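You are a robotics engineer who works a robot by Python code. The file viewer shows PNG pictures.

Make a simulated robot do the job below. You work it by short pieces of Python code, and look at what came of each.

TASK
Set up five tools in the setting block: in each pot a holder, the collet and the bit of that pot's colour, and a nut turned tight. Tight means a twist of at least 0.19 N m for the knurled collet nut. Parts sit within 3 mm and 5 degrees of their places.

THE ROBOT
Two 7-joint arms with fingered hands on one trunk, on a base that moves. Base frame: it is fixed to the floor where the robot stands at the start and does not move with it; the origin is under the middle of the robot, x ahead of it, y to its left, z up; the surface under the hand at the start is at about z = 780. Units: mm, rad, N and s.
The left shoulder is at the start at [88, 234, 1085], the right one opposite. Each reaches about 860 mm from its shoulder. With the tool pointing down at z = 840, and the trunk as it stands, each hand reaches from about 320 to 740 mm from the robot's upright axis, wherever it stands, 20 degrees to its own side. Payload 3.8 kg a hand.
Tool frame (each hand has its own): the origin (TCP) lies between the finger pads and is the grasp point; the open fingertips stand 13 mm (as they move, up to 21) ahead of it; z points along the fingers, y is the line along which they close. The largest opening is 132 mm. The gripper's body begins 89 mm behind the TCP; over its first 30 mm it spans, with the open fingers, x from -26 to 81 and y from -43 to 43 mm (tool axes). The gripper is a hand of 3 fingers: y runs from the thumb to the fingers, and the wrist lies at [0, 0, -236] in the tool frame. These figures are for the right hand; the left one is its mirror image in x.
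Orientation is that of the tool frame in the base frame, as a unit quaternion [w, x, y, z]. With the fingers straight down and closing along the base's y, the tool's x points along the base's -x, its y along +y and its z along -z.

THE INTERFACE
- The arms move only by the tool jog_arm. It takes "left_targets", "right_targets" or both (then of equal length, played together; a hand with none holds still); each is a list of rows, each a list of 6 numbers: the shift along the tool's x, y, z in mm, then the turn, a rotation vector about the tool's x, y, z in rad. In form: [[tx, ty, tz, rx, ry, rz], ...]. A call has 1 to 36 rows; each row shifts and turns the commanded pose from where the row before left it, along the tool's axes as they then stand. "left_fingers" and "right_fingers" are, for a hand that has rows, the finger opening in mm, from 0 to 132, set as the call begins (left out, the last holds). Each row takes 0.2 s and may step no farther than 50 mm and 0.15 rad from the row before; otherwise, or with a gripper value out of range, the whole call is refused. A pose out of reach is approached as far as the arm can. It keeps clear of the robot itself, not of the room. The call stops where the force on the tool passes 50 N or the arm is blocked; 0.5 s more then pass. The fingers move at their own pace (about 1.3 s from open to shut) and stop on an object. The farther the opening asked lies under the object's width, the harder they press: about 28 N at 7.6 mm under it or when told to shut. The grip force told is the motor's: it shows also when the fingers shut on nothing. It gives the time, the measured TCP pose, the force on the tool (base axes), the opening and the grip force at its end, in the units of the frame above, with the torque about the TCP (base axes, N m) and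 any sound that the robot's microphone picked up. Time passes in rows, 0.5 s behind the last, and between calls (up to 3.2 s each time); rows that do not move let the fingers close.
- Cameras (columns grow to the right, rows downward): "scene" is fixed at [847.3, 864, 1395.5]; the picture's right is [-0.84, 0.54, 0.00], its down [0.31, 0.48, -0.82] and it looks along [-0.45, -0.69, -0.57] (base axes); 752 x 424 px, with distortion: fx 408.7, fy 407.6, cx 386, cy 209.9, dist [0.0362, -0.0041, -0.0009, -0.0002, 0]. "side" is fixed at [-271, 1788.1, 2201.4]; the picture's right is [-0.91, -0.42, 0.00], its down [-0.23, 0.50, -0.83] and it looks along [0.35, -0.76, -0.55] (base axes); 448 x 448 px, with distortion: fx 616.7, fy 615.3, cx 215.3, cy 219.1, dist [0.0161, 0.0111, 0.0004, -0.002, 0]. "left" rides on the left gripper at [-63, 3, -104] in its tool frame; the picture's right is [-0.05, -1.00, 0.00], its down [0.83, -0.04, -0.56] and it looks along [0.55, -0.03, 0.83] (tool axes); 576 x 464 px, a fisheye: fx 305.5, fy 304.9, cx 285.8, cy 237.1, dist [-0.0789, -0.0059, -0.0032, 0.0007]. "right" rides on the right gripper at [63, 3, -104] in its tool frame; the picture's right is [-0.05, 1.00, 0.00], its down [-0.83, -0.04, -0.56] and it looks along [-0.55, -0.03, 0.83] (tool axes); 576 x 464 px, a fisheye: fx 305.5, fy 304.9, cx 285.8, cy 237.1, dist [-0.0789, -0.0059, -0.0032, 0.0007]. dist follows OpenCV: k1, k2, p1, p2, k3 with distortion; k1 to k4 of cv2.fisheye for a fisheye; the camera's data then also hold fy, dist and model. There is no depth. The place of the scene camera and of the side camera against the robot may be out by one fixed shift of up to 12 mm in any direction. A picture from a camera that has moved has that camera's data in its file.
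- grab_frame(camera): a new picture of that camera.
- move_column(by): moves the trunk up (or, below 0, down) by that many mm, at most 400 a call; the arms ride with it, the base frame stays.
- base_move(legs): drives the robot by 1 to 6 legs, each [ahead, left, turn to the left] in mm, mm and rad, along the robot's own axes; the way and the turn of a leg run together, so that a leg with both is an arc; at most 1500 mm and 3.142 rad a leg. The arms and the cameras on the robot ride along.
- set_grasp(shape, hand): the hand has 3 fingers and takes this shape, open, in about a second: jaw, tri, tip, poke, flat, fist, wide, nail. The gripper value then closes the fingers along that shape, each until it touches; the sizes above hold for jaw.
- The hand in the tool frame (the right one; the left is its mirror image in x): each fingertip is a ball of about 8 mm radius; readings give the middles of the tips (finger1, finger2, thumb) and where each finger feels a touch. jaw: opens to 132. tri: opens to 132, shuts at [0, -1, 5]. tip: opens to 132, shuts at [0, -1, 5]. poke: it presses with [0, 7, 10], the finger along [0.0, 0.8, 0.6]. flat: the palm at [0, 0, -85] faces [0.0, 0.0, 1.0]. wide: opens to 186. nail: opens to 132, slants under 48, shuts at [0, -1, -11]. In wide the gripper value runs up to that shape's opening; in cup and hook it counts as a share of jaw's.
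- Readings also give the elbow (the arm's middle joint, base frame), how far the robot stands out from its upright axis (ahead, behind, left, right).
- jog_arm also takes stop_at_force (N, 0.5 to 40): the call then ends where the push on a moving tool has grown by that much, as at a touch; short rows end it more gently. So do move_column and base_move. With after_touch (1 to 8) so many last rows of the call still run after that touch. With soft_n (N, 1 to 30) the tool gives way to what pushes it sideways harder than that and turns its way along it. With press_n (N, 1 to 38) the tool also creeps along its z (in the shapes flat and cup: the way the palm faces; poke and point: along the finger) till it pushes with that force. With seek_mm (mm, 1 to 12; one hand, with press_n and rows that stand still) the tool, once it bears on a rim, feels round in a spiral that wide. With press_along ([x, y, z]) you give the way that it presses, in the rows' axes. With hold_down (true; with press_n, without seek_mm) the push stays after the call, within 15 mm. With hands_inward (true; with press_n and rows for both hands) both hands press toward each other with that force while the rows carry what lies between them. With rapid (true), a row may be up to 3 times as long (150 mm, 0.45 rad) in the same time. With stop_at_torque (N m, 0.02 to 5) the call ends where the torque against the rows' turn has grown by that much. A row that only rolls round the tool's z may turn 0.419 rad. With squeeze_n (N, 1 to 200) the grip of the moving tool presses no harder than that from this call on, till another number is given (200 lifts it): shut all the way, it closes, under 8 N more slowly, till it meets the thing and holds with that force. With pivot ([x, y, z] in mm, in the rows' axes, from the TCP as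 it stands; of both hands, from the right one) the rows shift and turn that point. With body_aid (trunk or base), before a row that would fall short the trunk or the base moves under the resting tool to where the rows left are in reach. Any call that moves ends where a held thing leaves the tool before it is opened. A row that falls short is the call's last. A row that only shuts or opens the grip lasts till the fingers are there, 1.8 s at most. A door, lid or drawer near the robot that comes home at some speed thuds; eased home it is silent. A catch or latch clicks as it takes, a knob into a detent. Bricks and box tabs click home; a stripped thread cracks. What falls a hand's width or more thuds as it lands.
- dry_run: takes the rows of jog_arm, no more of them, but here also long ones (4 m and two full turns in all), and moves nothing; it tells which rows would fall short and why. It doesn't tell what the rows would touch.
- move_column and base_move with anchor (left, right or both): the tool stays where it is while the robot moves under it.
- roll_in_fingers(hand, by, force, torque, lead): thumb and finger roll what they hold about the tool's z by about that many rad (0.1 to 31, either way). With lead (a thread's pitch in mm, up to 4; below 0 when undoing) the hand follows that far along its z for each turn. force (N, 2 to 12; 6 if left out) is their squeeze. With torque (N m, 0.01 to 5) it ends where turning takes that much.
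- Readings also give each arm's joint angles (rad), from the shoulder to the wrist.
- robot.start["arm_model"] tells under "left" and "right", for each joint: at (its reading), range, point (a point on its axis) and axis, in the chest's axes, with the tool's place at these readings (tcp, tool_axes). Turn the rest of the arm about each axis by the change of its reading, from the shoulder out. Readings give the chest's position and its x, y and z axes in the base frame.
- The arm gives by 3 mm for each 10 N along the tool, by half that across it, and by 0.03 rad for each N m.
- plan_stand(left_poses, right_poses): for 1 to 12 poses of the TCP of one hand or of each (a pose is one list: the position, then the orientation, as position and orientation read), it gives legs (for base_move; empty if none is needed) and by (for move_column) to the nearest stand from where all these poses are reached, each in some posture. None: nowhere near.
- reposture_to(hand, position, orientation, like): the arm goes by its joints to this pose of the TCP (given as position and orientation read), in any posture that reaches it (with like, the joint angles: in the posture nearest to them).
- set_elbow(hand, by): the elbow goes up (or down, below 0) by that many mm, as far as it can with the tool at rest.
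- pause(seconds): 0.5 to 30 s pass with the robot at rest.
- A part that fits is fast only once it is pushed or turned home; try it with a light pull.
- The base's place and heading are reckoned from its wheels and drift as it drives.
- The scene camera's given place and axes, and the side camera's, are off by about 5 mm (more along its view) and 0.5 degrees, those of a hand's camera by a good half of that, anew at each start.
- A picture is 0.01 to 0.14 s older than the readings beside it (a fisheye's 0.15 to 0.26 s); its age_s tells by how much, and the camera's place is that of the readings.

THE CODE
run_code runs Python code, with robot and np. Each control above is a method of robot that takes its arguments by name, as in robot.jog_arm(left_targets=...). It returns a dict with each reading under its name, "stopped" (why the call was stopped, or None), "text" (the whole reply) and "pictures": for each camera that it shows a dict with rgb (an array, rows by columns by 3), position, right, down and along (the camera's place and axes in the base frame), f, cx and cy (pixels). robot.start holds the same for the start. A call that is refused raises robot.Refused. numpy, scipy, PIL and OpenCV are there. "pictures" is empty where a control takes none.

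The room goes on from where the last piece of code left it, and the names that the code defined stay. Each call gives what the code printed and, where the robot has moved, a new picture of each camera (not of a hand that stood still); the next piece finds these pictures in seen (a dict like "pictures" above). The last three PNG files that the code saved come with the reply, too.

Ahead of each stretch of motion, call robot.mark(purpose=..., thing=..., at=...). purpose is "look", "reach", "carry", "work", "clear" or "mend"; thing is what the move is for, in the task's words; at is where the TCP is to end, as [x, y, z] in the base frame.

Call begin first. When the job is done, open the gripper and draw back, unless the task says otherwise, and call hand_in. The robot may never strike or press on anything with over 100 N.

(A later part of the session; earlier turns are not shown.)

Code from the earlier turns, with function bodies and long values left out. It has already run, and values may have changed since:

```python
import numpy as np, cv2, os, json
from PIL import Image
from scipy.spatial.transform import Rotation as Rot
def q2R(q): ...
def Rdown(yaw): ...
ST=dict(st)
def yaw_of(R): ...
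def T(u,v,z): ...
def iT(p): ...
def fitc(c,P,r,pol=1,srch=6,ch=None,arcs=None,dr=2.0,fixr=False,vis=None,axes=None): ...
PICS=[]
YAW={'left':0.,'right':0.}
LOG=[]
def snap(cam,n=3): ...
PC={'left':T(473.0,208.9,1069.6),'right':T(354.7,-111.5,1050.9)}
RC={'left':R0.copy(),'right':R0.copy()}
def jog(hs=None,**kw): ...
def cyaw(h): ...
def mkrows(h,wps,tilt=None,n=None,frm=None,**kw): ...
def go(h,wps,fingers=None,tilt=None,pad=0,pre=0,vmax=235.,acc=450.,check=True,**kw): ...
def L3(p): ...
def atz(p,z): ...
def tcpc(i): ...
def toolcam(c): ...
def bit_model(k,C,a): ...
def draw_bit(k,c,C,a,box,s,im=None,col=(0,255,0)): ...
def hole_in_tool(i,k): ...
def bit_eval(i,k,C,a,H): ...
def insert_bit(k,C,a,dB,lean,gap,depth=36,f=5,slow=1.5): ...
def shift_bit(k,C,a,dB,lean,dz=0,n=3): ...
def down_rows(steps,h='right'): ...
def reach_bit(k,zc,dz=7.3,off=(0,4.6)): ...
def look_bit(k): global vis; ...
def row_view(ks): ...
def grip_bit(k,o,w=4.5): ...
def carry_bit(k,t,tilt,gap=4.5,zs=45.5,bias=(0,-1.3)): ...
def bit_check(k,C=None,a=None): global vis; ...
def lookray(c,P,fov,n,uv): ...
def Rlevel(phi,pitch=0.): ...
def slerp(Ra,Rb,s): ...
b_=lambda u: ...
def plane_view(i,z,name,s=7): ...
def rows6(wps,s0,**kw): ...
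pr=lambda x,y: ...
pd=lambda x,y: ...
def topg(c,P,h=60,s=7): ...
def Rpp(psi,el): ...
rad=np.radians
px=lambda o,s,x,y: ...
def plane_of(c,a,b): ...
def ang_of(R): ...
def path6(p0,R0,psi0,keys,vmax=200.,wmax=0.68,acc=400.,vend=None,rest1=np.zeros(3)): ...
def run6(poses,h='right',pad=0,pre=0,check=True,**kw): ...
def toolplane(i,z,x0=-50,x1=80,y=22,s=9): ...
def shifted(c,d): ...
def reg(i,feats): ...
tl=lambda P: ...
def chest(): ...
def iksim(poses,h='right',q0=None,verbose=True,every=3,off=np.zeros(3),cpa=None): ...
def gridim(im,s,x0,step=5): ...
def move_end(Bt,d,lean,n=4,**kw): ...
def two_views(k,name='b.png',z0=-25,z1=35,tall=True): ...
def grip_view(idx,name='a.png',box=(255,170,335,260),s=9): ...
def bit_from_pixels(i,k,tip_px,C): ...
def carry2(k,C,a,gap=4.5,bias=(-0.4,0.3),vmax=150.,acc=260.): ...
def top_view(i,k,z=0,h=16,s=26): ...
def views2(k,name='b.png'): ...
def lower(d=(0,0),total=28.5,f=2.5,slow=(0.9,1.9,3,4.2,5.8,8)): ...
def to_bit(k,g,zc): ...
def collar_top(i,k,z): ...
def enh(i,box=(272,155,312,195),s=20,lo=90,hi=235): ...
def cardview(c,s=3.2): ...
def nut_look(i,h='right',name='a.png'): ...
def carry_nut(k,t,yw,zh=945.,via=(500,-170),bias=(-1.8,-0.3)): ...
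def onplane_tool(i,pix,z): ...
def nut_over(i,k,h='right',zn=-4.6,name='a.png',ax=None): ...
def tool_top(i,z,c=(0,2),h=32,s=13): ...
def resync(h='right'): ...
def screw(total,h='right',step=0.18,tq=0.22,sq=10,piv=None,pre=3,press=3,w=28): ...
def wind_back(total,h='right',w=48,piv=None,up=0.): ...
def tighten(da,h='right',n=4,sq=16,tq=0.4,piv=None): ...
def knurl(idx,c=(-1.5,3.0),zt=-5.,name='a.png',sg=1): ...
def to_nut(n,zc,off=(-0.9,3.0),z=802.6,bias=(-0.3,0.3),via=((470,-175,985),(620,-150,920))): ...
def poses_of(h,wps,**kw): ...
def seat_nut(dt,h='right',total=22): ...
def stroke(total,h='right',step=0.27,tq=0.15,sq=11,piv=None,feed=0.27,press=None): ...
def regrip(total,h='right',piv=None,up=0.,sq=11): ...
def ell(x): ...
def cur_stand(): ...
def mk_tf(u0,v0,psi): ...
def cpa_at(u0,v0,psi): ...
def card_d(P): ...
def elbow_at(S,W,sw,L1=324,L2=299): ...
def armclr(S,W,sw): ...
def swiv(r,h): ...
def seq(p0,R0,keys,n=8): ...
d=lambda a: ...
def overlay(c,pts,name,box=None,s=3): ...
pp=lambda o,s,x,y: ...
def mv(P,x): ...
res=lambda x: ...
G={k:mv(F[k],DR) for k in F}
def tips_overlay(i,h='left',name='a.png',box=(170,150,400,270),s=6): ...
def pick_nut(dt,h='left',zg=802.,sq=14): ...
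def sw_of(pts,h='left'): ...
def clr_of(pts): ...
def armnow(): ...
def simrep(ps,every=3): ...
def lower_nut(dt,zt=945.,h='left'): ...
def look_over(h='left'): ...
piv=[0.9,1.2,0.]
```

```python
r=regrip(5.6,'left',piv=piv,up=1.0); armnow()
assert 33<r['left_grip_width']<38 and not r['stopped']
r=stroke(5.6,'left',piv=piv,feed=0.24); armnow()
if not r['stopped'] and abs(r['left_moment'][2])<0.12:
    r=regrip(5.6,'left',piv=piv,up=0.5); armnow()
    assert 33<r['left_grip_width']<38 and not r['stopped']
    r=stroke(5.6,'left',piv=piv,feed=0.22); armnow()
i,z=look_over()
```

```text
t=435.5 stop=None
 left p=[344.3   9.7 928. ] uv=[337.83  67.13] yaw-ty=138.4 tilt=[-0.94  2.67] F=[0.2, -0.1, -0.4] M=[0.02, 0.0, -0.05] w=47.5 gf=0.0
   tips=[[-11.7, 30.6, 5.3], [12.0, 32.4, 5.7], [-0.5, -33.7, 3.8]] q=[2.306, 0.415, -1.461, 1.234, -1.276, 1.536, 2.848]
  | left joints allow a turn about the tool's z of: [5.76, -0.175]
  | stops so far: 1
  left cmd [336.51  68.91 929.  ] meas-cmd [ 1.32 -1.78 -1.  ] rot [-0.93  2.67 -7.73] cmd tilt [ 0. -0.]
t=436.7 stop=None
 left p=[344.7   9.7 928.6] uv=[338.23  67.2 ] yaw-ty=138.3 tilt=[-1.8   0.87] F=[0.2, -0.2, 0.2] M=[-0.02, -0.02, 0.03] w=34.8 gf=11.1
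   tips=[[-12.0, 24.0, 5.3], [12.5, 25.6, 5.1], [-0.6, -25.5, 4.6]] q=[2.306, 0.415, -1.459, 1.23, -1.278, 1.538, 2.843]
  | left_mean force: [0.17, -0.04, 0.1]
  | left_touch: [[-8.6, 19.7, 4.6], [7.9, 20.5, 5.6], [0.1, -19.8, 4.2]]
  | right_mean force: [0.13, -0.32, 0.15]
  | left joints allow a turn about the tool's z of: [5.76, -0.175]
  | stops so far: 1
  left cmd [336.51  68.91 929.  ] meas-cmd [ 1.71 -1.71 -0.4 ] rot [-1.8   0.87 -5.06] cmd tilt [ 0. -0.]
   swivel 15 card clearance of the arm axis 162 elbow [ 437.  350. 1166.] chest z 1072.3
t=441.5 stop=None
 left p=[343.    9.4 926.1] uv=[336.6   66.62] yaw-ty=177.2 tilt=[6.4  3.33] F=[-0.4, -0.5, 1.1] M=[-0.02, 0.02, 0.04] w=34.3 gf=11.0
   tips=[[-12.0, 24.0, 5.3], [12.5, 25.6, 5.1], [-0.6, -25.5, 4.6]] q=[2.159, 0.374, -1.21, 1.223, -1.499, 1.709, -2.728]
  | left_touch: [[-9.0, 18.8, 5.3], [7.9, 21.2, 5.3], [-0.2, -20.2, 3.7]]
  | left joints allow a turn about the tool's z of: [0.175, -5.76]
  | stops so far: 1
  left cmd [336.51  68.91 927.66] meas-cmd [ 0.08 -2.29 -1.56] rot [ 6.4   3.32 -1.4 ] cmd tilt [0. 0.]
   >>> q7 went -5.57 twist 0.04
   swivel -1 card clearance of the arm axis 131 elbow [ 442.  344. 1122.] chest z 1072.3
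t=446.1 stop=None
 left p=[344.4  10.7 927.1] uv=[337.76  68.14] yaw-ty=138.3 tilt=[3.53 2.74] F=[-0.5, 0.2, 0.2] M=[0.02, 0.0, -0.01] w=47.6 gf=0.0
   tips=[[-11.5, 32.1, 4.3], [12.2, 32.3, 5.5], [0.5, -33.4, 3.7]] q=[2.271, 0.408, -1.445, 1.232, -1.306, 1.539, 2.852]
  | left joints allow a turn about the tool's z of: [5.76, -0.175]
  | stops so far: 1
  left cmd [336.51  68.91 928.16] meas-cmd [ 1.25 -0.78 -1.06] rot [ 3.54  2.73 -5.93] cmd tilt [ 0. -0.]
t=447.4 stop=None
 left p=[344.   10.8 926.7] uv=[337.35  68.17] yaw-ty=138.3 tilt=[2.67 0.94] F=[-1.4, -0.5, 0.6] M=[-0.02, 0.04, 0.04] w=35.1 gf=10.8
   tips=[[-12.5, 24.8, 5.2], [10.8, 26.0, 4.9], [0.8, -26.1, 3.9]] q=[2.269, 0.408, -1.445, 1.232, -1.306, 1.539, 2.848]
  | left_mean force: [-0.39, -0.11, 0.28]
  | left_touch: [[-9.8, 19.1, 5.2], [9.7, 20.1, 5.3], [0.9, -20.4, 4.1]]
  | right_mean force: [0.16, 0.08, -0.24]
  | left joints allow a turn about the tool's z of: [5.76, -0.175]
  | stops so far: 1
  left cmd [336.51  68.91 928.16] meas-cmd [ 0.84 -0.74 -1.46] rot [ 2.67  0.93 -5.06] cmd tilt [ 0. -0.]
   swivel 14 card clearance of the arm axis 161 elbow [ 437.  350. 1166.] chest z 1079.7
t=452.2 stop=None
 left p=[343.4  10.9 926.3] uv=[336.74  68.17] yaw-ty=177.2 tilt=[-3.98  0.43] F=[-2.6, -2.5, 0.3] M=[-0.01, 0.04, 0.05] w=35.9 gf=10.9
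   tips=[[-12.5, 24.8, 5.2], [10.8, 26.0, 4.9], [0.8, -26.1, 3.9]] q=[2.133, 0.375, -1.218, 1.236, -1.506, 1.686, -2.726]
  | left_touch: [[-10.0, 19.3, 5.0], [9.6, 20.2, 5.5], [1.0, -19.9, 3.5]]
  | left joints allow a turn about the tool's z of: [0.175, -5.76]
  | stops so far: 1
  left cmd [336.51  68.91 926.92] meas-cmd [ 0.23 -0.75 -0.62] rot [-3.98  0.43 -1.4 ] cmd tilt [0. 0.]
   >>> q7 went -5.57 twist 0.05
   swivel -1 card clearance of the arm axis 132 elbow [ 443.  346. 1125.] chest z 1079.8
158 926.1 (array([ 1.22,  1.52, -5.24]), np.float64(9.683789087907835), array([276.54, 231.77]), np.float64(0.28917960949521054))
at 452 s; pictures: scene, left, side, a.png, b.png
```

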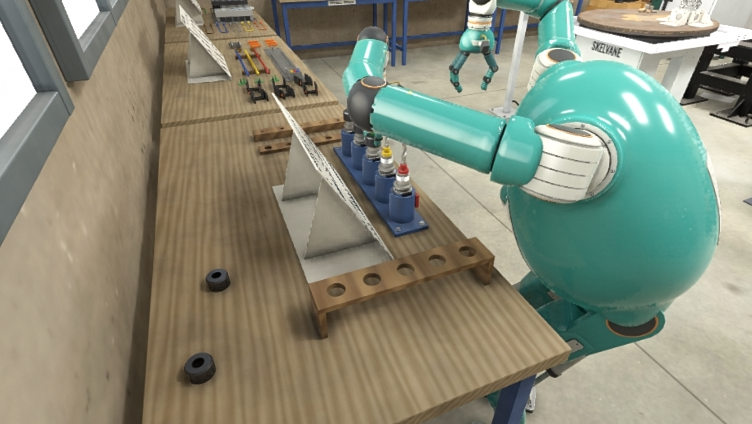

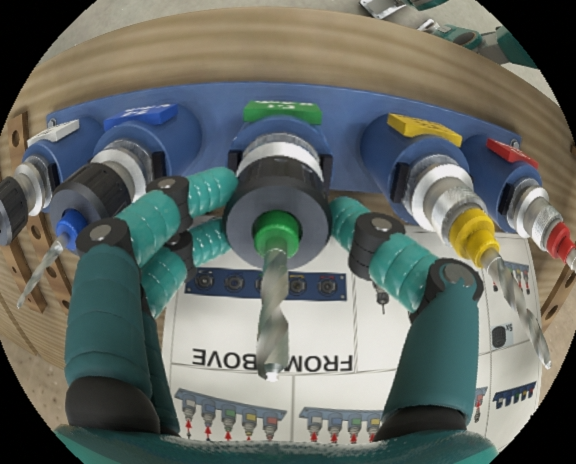

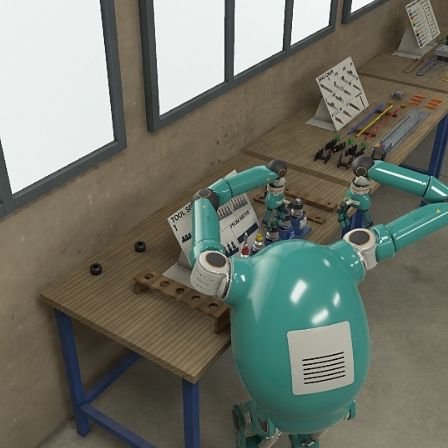

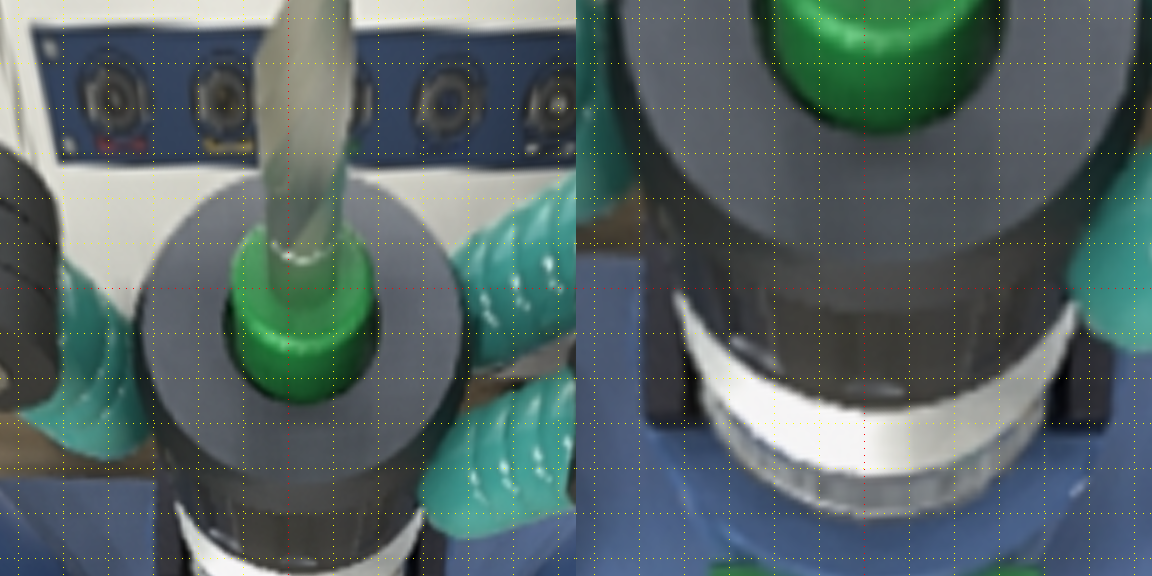

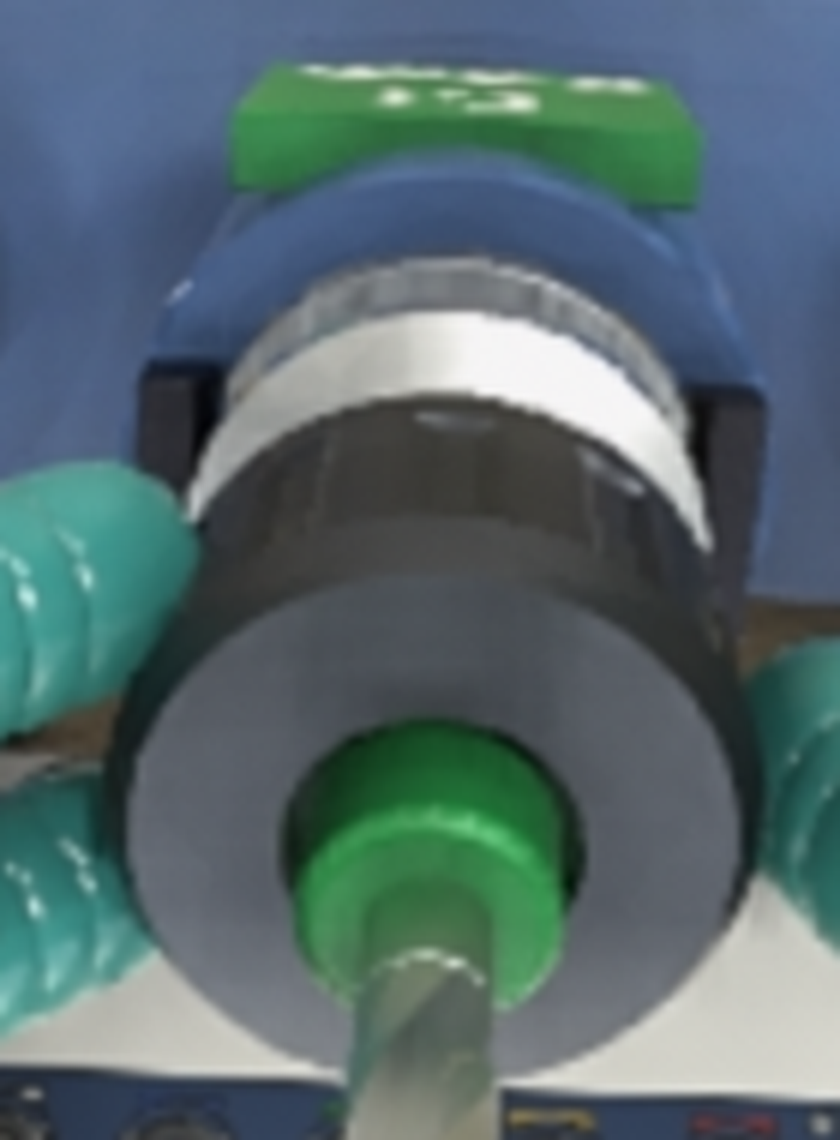

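```python
r=regrip(4.0,'left',piv=piv,up=0.3,sq=15); armnow()
assert 32<r['left_grip_width']<38 and not r['stopped']
r=stroke(3.8,'left',step=0.16,tq=0.16,sq=15,piv=piv,feed=0.2); armnow(); print(r['text'][-300:])
```

```text
t=456.0 stop=None
 left p=[345.1   8.2 924.2] uv=[338.87  65.79] yaw-ty=46.7 tilt=[1.26 2.53] F=[-0.1, 0.6, -0.6] M=[0.01, -0.04, 0.01] w=48.0 gf=0.0
   tips=[[-11.7, 32.0, 4.9], [12.0, 31.4, 5.3], [0.3, -31.9, 2.7]] q=[2.218, 0.398, -1.354, 1.225, -1.384, 1.597, 1.257]
  | left joints allow a turn about the tool's z of: [4.189, -1.745]
  | stops so far: 1
  left cmd [336.51  68.91 927.22] meas-cmd [ 2.36 -3.12 -3.02] rot [ 1.27  2.53 -6.74] cmd tilt [-0. -0.]
t=457.5 stop=None
 left p=[345.5   8.  924.1] uv=[339.3   65.66] yaw-ty=46.4 tilt=[1.9  0.63] F=[1.3, -2.3, -0.9] M=[0.02, 0.0, -0.04] w=35.4 gf=14.9
   tips=[[-12.2, 25.1, 5.7], [12.2, 25.7, 5.3], [0.2, -25.7, 4.0]] q=[2.218, 0.398, -1.353, 1.225, -1.384, 1.597, 1.25]
  | left_mean force: [0.18, -0.29, 0.03]
  | left_touch: [[-7.5, 20.4, 4.6], [8.8, 19.8, 4.4], [-1.2, -20.4, 4.2]]
  | right_mean force: [-0.03, 0.26, 0.04]
  | left joints allow a turn about the tool's z of: [4.189, -1.745]
  | stops so far: 1
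  left cmd [336.51  68.91 927.22] meas-cmd [ 2.78 -3.25 -3.12] rot [ 1.9   0.63 -0.42] cmd tilt [-0. -0.]
   swivel 8 card clearance of the arm axis 147 elbow [ 440.  347. 1147.] chest z 1076.3
t=460.8 stop=stopped in row 15 (left hand): the torque grew by the amount asked; the commanded pose is now the measured one
 left p=[343.3  10.3 924.4] uv=[336.74  67.56] yaw-ty=-66.2 tilt=[-1.92  4.03] F=[1.1, -0.4, 0.1] M=[0.02, -0.02, -0.05] w=34.4 gf=15.1
   tips=[[-12.2, 25.1, 5.7], [12.2, 25.7, 5.3], [-0.2, -24.5, 4.0]] q=[2.173, 0.375, -1.271, 1.215, -1.456, 1.66, -0.703]
  | left_touch: [[-9.5, 20.1, 4.2], [9.0, 19.4, 5.2], [-0.2, -18.9, 4.1]]
  | left joints allow a turn about the tool's z of: [2.269, -3.665]
  | stops so far: 1
  | stopped in row 15 (left hand): the torque grew by the amount asked; the commanded pose is now the measured one
  left cmd [336.74  67.56 924.4 ] meas-cmd [0. 0. 0.] rot [0. 0. 0.] cmd tilt [-1.92  4.03]
   >>> q7 went -1.95 twist -0.05
   swivel 2 card clearance of the arm axis 139 elbow [ 439.  344. 1132.] chest z 1076.3
873]
stands out: [589.0, 280.0, 304.0, 615.0]
chest position: [125.0, 431.1, 1076.3]
chest axes: [[0.5756, -0.6854, -0.446], [0.7658, 0.6431, 0.0], [0.2868, -0.3415, 0.895]]
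stops so far: 1
stopped in row 15 (left hand): the torque grew by the amount asked; the commanded pose is now the measured one
at 461 s; pictures: scene, left, side
```

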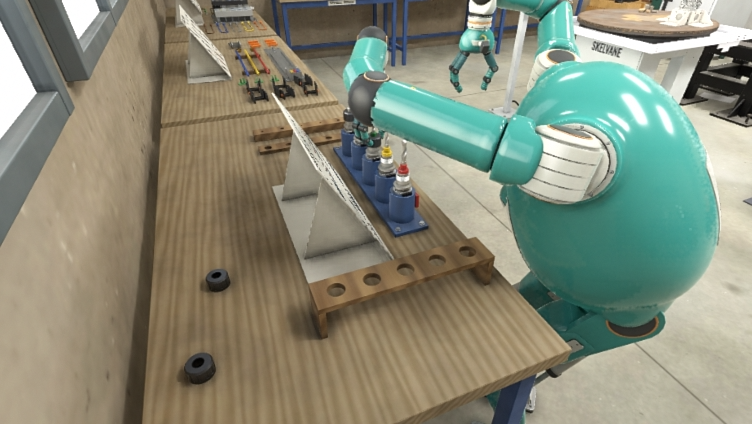

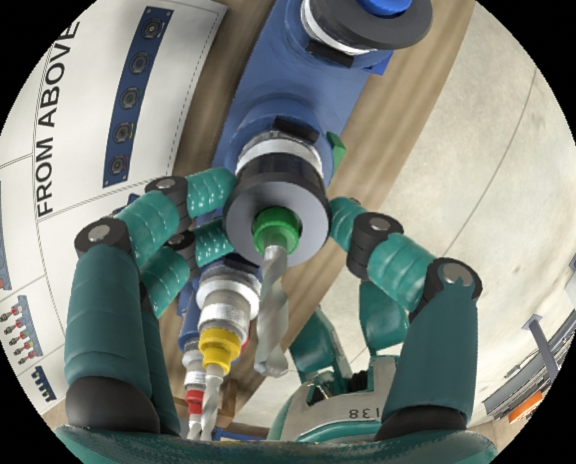

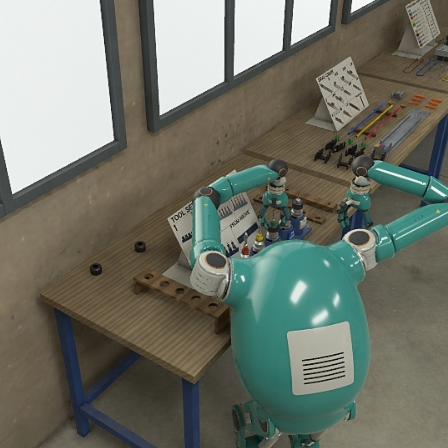

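```python
r=tighten(0.36,'left',n=6,sq=16,tq=0.5,piv=piv); armnow(); print([l for l in r['text'].split('\n') if 'sound' in l or 'heard' in l or 'crack' in l])
```

```text
t=462.8 stop=None
 left p=[343.3  10.8 924.4] uv=[336.66  68.05] yaw-ty=-86.5 tilt=[-1.18  4.31] F=[1.4, 1.9, 0.1] M=[0.02, -0.05, 0.23] w=34.3 gf=15.9
   tips=[[-12.2, 25.1, 5.7], [11.6, 23.8, 4.8], [-0.2, -24.5, 4.0]] q=[2.166, 0.375, -1.26, 1.218, -1.466, 1.667, -1.056]
  | left_touch: [[-8.8, 19.2, 5.0], [9.1, 19.6, 4.5], [-0.2, -19.2, 3.1]]
  | left joints allow a turn about the tool's z of: [1.92, -4.014]
  | stops so far: 1
  left cmd [336.74  67.56 924.4 ] meas-cmd [-0.08  0.49  0.  ] rot [-0.78 -0.14 -5.85] cmd tilt [-0.38  4.45]
   >>> twist 0.23 []
   swivel 2 card clearance of the arm axis 137 elbow [ 439.  344. 1130.] chest z 1076.3
[]
at 463 s; pictures: scene, left, side
```

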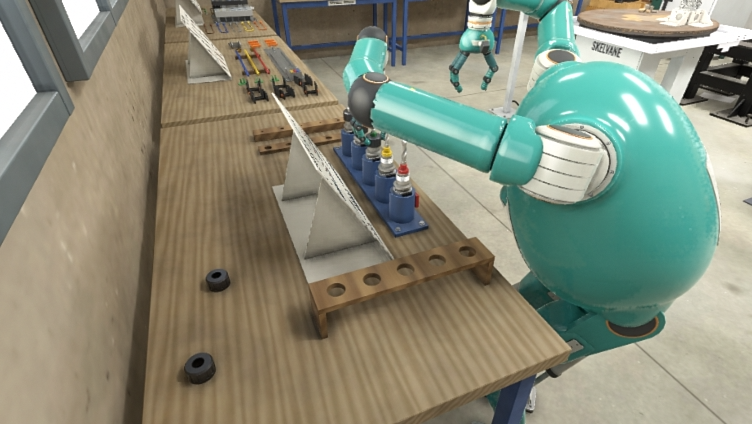

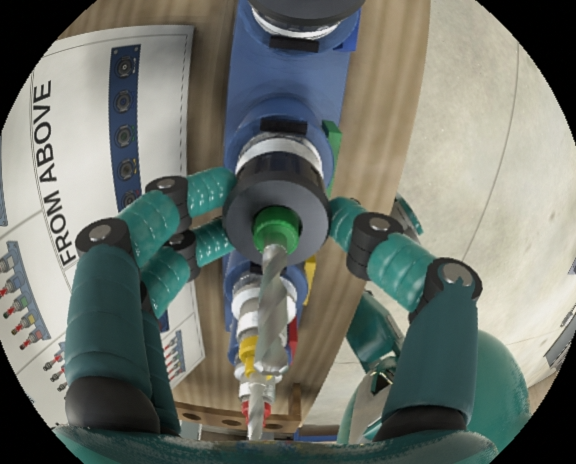

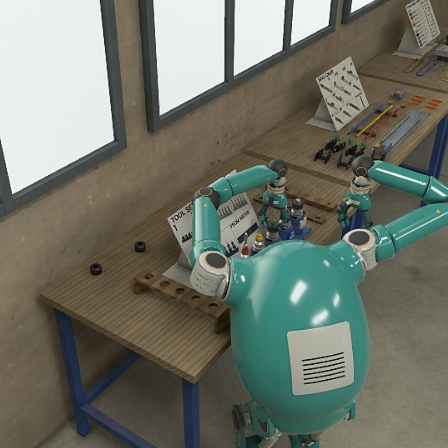

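```python
r=tighten(0.15,'left',n=3,sq=16,tq=0.4,piv=piv); armnow(); print([l for l in r['text'].split('\n') if 'sound' in l or 'heard' in l or 'crack' in l])
```

```text
t=464.1 stop=None
 left p=[343.  11. 925.] uv=[336.33  68.2 ] yaw-ty=-94.6 tilt=[-6.14  7.89] F=[0.1, 5.2, 0.8] M=[-0.03, 0.01, 0.42] w=34.5 gf=16.0
   tips=[[-11.8, 26.2, 6.5], [11.6, 23.8, 4.8], [0.8, -26.0, 4.4]] q=[2.164, 0.374, -1.258, 1.222, -1.47, 1.674, -1.194]
  | left_touch: [[-10.6, 21.2, 5.4], [8.4, 19.8, 5.2], [-0.5, -20.6, 4.0]]
  | left joints allow a turn about the tool's z of: [1.745, -4.189]
  | stops so far: 1
  left cmd [336.74  67.56 924.4 ] meas-cmd [-0.41  0.64  0.6 ] rot [ -6.34   3.48 -15.23] cmd tilt [0.29 4.46]
   >>> twist 0.42 []
   swivel 2 card clearance of the arm axis 137 elbow [ 440.  345. 1130.] chest z 1076.5
[]
at 464 s; pictures: scene, left, side
```

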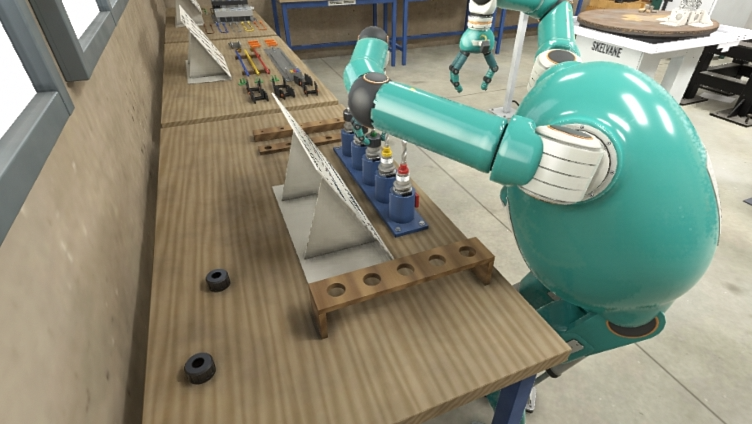

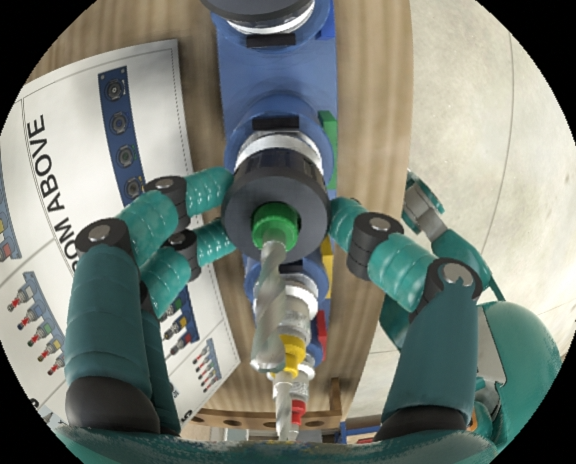

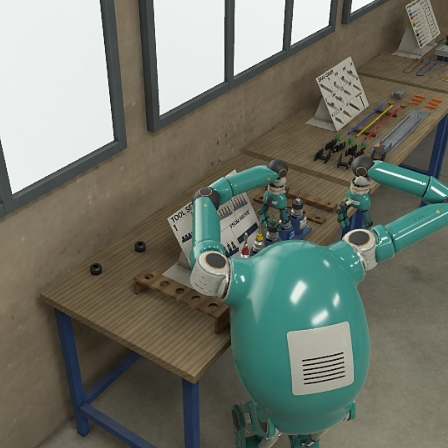

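```python
resync('left'); p=PC['left'].copy(); YAW['left']=d(-94.6); y=cyaw('left'); y4=d(72)
n4=atz(G['n4'],0)+T(-2.3,-1.2,0); t4=n4-Rdown(y4)@np.array([1.2,1.2,0])
wps=[(atz(p,945),y,90,5),(atz(p,1036),y+rad(12),220,14),(T(400,270,1042),y+rad(55),235,70),(T(500,490,1036),y+rad(95),235,70),(T(680,480,965),y+rad(132),235,80),(atz(t4,880),y4-rad(3),220,35),(atz(t4,828),y4,110,0)]
ps=poses_of('left',wps); print(len(ps)); simrep(ps); P=np.array([iT(x[0]) for x in ps]); print('TCP to card',card_d(P-np.array([0,9.5,0])).min()); print(P[:9].round())
rows,_=mkrows('left',wps); print(robot.dry_run(left_targets=rows)['text'])
```

```text
28
0 [336.  68. 934.] [ 2.18  0.38 -1.25  1.22 -1.46  1.69 -1.19] sw 2 clr 141
3 [ 336.   68. 1023.] [ 2.33  0.37 -1.21  1.08 -1.36  1.81 -1.08] sw 3 clr 188
6 [ 356.  131. 1038.] [ 2.3   0.59 -1.18  1.4  -1.29  1.82 -0.7 ] sw 3 clr 163
9 [ 392.  241. 1041.] [ 2.25  0.95 -1.13  1.81 -1.17  1.81 -0.22] sw 2 clr 172
12 [ 442.  363. 1039.] [ 2.18  1.38 -1.09  2.09 -1.07  1.8   0.04] sw 1 clr 214
15 [ 507.  473. 1031.] [ 2.09  1.8  -1.1   2.16 -1.06  1.8   0.07] sw -1 clr 230
18 [613. 484. 991.] [ 1.96  1.78 -1.21  1.87 -1.25  1.73  0.13] sw 3 clr 201
21 [706. 434. 941.] [ 1.91  1.52 -1.29  1.45 -1.38  1.65  0.33] sw 5 clr 187
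24 [765. 338. 886.] [ 1.92  1.1  -1.34  0.87 -1.46  1.59  0.49] sw 5 clr 126
27 [774. 324. 828.] [ 1.84  0.99 -1.36  0.73 -1.47  1.5   0.53] sw 7 clr 97
27 [774. 324. 828.] [ 1.84  0.99 -1.36  0.73 -1.47  1.5   0.53] sw 7 clr 97
TCP to card 73.3467007991563
[[ 336.   68.  934.]
 [ 336.   68.  956.]
 [ 336.   68.  993.]
 [ 336.   68. 1023.]
 [ 339.   75. 1036.]
 [ 345.   97. 1037.]
 [ 356.  131. 1038.]
 [ 368.  168. 1039.]
 [ 379.  204. 1040.]]
every row is in reach
left fingertips at the last pose, as now bent (base frame): [[802.0, 203.0, 818.0], [792.0, 181.0, 819.0], [842.0, 168.0, 820.0]]
at 464 s; pictures: scene, side
```

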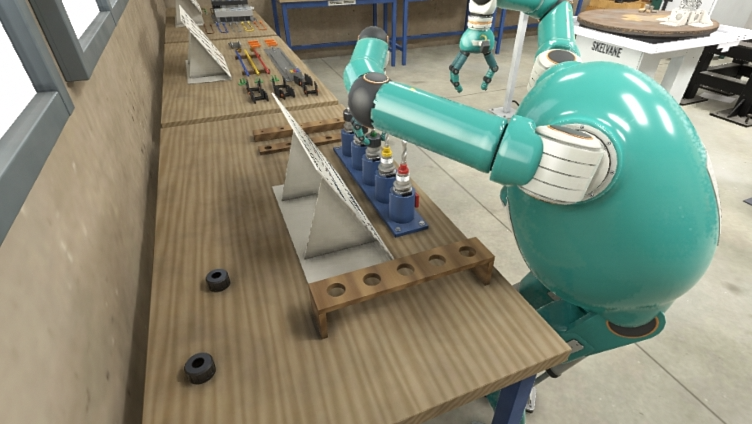

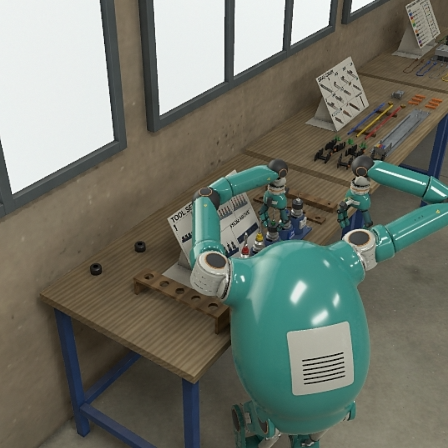

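```python
robot.mark(purpose='clear',thing='nut on the green holder',at=[float(a) for a in atz(p,1032)])
r=go('left',[(atz(p,945),y,90,5),(atz(p,1032),y+rad(12),220,0)],fingers=56,pre=2)
robot.mark(purpose='reach',thing='nut for the yellow holder',at=[float(a) for a in atz(t4,804)])
wps=[(T(392,270,1042),y+rad(55),235,70),(T(490,508,1036),y+rad(95),235,70),(T(685,490,965),y+rad(132),235,80),(atz(t4,880),y4-rad(3),220,35),(atz(t4,828),y4,110,0)]
ps=poses_of('left',wps); P=np.array([iT(x[0]) for x in ps]); print('TCP to card',card_d(P-np.array([0,9.5,0])).min())
r=go('left',wps,pad=1); armnow()
def look_nut():
    i=snap('left',4); z=0.5*(tcpc(i)[0][2]+ST['left_position'][2]); o=fitc(toolcam(PICS[i]),[0,0,z-806.5],9.3,1,srch=8); print(i,round(z,1),o)
    Image.fromarray(tool_top(i,z-806.5,c=(0,0),s=8)).save('a.png'); return o[0]
o=look_nut()
```

```text
t=467.6 stop=None
 left p=[ 345.     9.5 1032.8] uv=[338.55  67.05] yaw-ty=-83.4 tilt=[ 6.96 -4.43] F=[0.1, 0.0, 0.7] M=[0.05, 0.03, -0.02] w=55.9 gf=0.1
   tips=[[-12.2, 35.7, 6.1], [12.1, 35.6, 5.5], [-0.1, -37.1, 4.2]] q=[2.335, 0.377, -1.18, 1.066, -1.368, 1.817, -1.073]
  | left joints allow a turn about the tool's z of: [1.92, -4.189]
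  | stops so far: 1
  left cmd [ 336.33   68.2  1032.  ] meas-cmd [ 2.22 -1.14  0.8 ] rot [ 6.99 -4.38 13.61] cmd tilt [-0.  0.]
TCP to card 86.0318020161023
t=473.0 stop=None
 left p=[818.7 181.9 824.3] uv=[776.76 316.23] yaw-ty=71.0 tilt=[-1.34  6.18] F=[0.3, 0.4, -0.3] M=[0.01, 0.0, 0.07] w=56.0 gf=0.0
   tips=[[-12.2, 35.7, 6.1], [12.1, 35.6, 5.5], [-0.1, -37.1, 4.2]] q=[1.861, 0.951, -1.401, 0.654, -1.429, 1.485, 0.483]
  | left joints allow a turn about the tool's z of: [3.491, -2.443]
  | stops so far: 1
  left cmd [774.13 323.6  828.  ] meas-cmd [ 2.63 -7.36 -3.7 ] rot [-1.4   6.17 18.09] cmd tilt [-0.  0.]
   swivel 9 card clearance of the arm axis 86 elbow [ 551.  513. 1082.] chest z 1076.9
159 824.4 (array([-7.49,  5.31, 17.94]), np.float64(9.464486218357559), array([269.57, 185.14]), np.float64(0.15486867515792083))
at 473 s; pictures: scene, left, side, a.png
```

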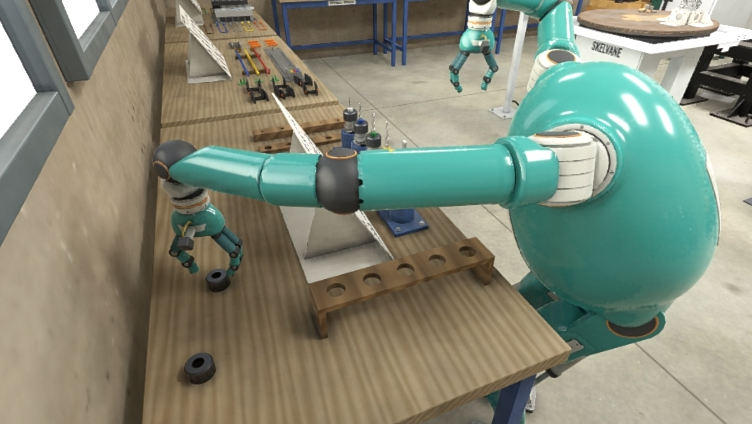

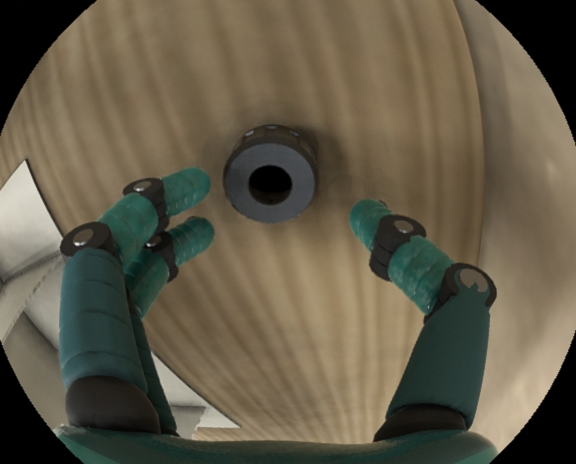

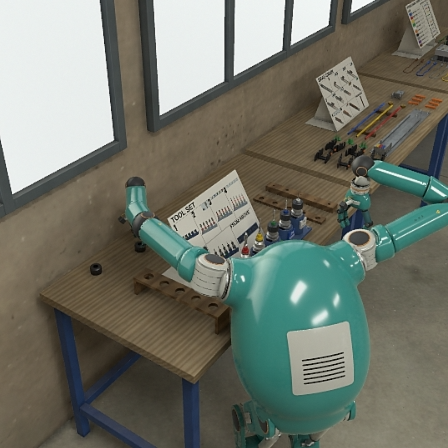

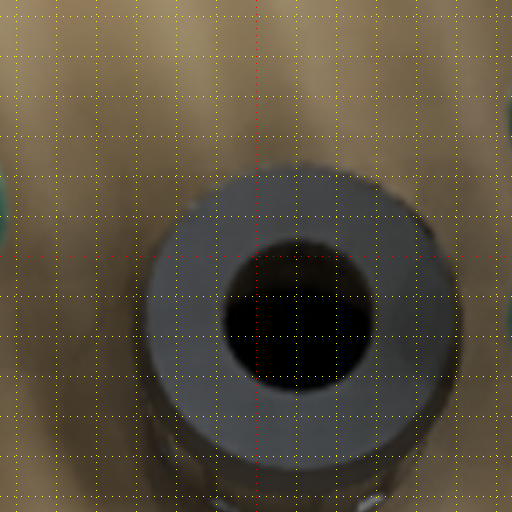

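```python
def down_to_nut(o,zg=804.,k=0.3,h='left'):
    pm=np.array(ST[h+'_position']); Rm=q2R(ST[h+'_orientation']); des=atz(pm+Rm@np.array([o[0]-0.4,o[1]-1.8,0]),zg); res_=pm-PC[h]; tgt=des-k*res_; p=PC[h].copy(); R=RC[h]
    print('want',iT(des),'cmd',iT(tgt))
    ps=[(atz(p+(tgt-p)*a,p[2]+(tgt[2]-p[2])*f),R) for a,f in [(.4,.04),(.9,.2),(1,.5),(1,.78),(1,.95),(1,1)]]
    r=run6(ps,h=h,pad=1); return r
r=down_to_nut(o,804.); armnow(); o=look_nut()
```

```text
want [776.01 324.83 804.  ] cmd [775.22 327.04 805.11]
t=474.4 stop=None
 left p=[820.1 183.  801.3] uv=[777.95 317.55] yaw-ty=71.0 tilt=[-2.36  7.9 ] F=[-0.1, 0.7, -0.1] M=[0.0, 0.01, 0.01] w=56.0 gf=0.0
   tips=[[-12.2, 35.7, 6.1], [12.1, 35.6, 5.5], [-0.1, -37.1, 4.2]] q=[1.826, 0.932, -1.4, 0.628, -1.429, 1.45, 0.464]
  | left joints allow a turn about the tool's z of: [3.491, -2.443]
  | stops so far: 1
  left cmd [775.22 327.04 805.11] meas-cmd [ 2.73 -9.49 -3.81] rot [-2.43  7.88 18.09] cmd tilt [-0.  0.]
   swivel 9 card clearance of the arm axis 83 elbow [ 551.  510. 1070.] chest z 1076.9
160 801.4 (array([-5.42,  6.62, -5.12]), np.float64(9.304011795815276), array([263.14, 215.9 ]), np.float64(0.15975605981949645))
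at 474 s; pictures: scene, left, side, a.png
```

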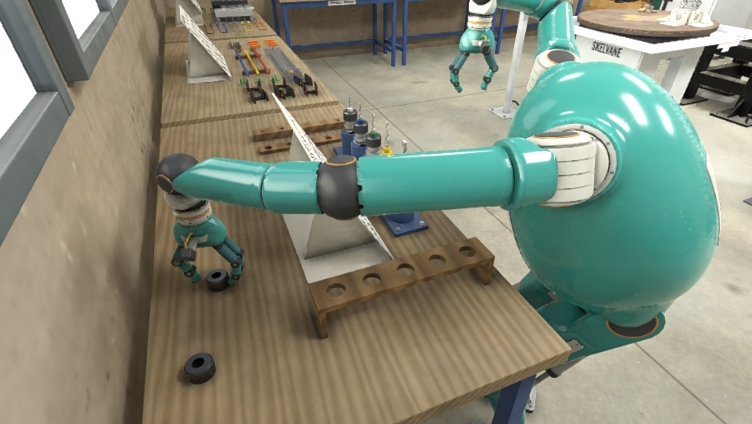

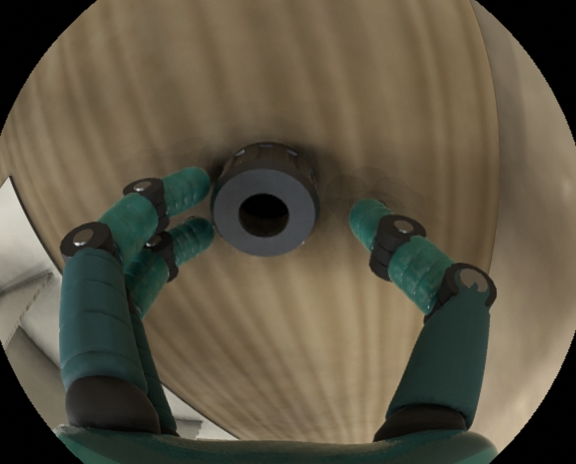

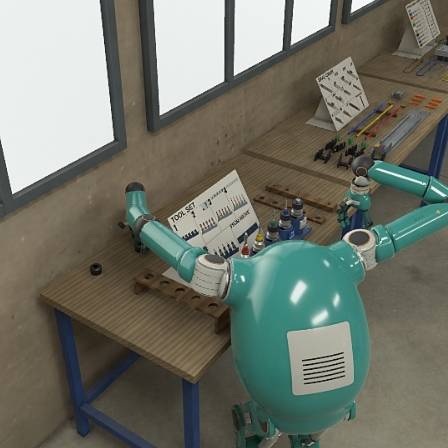

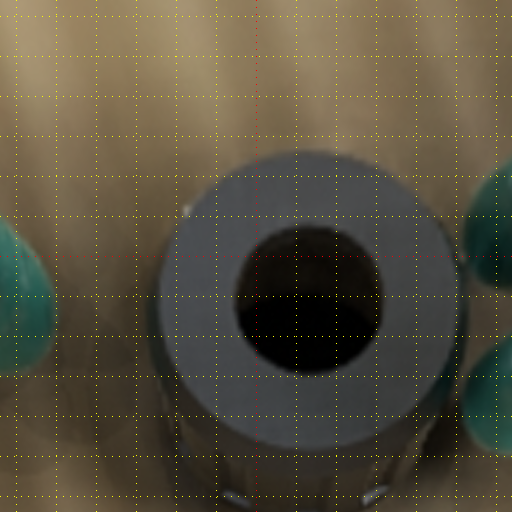

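```python
print(ST['text'][-330:])
p,R=PC['left'].copy(),RC['left']; dd=R@np.array([o[0]-0.4,o[1]-1.8,0.]); dd[2]=2.5
r=run6([(p+dd*a,R) for a in (.35,.8,1)],h='left',pad=1); armnow(); o=look_nut()
```

```text
s allow a turn about the tool's z of: [3.491, -2.443]
trunk travel left (down, up): [-378.0, 104.0]
robot x, y, heading: [103.3, 461.5, -0.873]
stands out: [749.0, 280.0, 457.0, 615.0]
chest position: [124.5, 431.3, 1076.9]
chest axes: [[0.5755, -0.6852, -0.4465], [0.7658, 0.6431, 0.0], [0.2871, -0.3419, 0.8948]]
stops so far: 1
t=475.3 stop=None
 left p=[818.4 190.9 802.7] uv=[774.96 325.06] yaw-ty=71.0 tilt=[-1.34  6.18] F=[-0.2, 1.3, 0.4] M=[0.01, -0.02, 0.01] w=56.0 gf=0.1
   tips=[[-12.2, 35.7, 6.1], [12.1, 35.6, 5.5], [-0.1, -37.1, 4.2]] q=[1.817, 0.981, -1.398, 0.71, -1.429, 1.445, 0.497]
  | left joints allow a turn about the tool's z of: [3.491, -2.443]
  | stops so far: 1
  left cmd [772.44 334.07 807.61] meas-cmd [ 2.52 -9.01 -4.91] rot [-1.4   6.17 18.09] cmd tilt [-0.  0.]
   swivel 10 card clearance of the arm axis 94 elbow [ 555.  526. 1073.] chest z 1076.9
161 803.7 (array([ 0.99,  3.07, -2.84]), np.float64(9.534795557555581), array([272.67, 227.7 ]), np.float64(0.1551825110444234))
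at 475 s; pictures: scene, left, side, a.png
```

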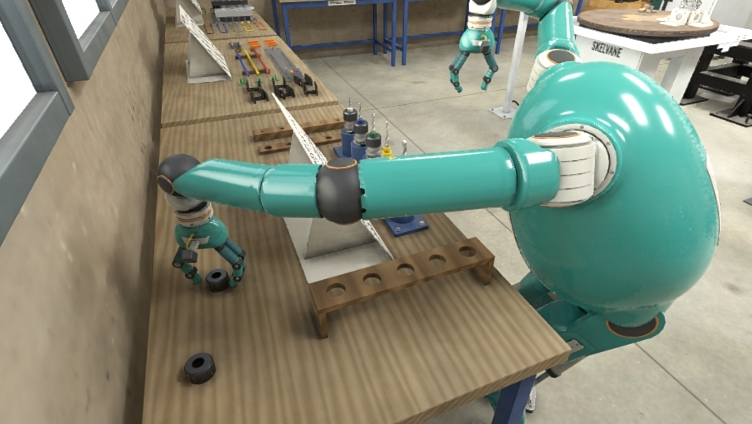

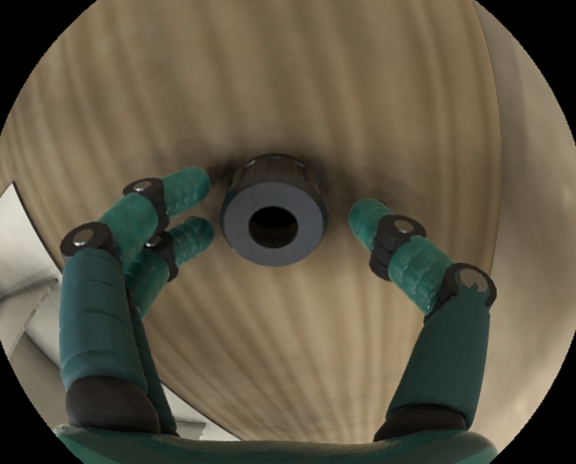

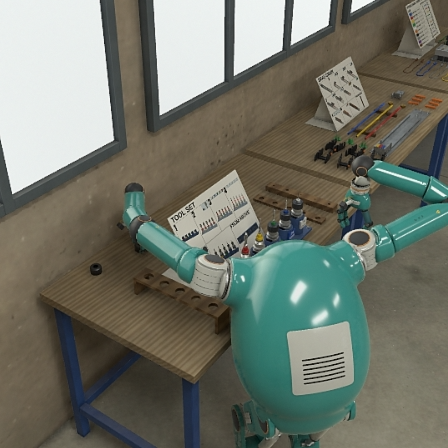

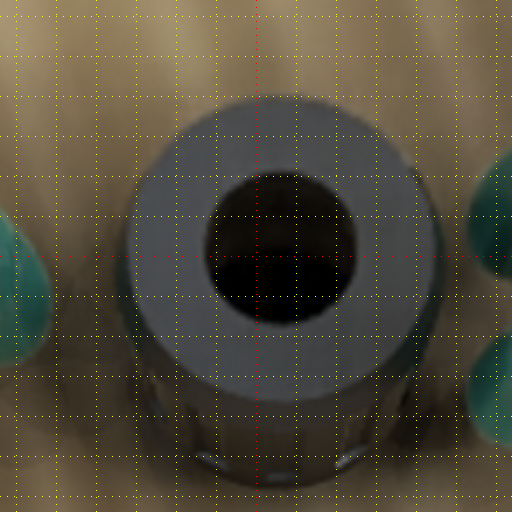

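```python
r=jog(left_targets=[[0.]*6],left_fingers=28,squeeze_n=14)
def replay(h='left'):
    k=max(j for j,(kw,r) in enumerate(LOG) if h+'_targets' in kw and r['stopped'] and 'now the measured' in r['stopped'])
    p,R=np.array(LOG[k][1][h+'_position']),q2R(LOG[k][1][h+'_orientation'])
    for kw,r in LOG[k+1:]:
        if h+'_targets' not in kw: continue
        assert not r['stopped'] and 'press_n' not in kw
        pv=np.array(kw.get('pivot') or [0,0,0.])
        for row in kw[h+'_targets']:
            c=p+R@pv+R@np.array(row[:3]); R=R@Rot.from_rotvec(row[3:]).as_matrix(); p=c-R@pv
    print('replayed: meas-cmd',iT(np.array(ST[h+'_position'])-p),Rot.from_matrix(R.T@q2R(ST[h+'_orientation'])).as_rotvec()*1e3,'cmd tilt',Rot.from_matrix(Rdown(yaw_of(R)).T@R).as_rotvec()[:2]*1e3)
    return p,R
PC['left'],RC['left']=replay()
i=snap('left',3); z=0.5*(tcpc(i)[0][2]+ST['left_position'][2]); print(i,z,fitc(toolcam(PICS[i]),[0,2,z-806.5],9.3,1,srch=5)); tips_overlay(i)
```

```text
t=476.5 stop=None
 left p=[818.3 190.7 802.4] uv=[774.89 324.84] yaw-ty=71.0 tilt=[-1.34  6.18] F=[0.7, -0.2, 0.0] M=[0.01, 0.0, 0.01] w=36.4 gf=9.9
   tips=[[-11.8, 23.8, 4.8], [11.8, 26.0, 4.4], [0.0, -25.8, 3.6]] q=[1.817, 0.981, -1.398, 0.709, -1.429, 1.445, 0.496]
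  | left_mean force: [0.08, -0.04, 0.08]
  | left_touch: [[-7.0, 20.0, 4.4], [10.8, 20.7, 5.1], [2.5, -19.8, 3.2]]
  | right_mean force: [0.12, 0.02, -0.24]
  | left joints allow a turn about the tool's z of: [3.491, -2.443]
  | stops so far: 1
  left cmd [772.44 334.07 807.61] meas-cmd [ 2.45 -9.23 -5.21] rot [-1.4   6.17 18.09] cmd tilt [-0.  0.]
replayed: meas-cmd [-0.6  -2.12 -0.93] [4.11 1.34 2.91] cmd tilt [-5.46  4.83]
162 803.3566513178096 (array([ 2.93,  1.98, -3.14]), np.float64(9.521506707635599), array([275.36, 232.48]), np.float64(0.15821943588660414))
at 477 s; pictures: scene, left, side, a.png
```

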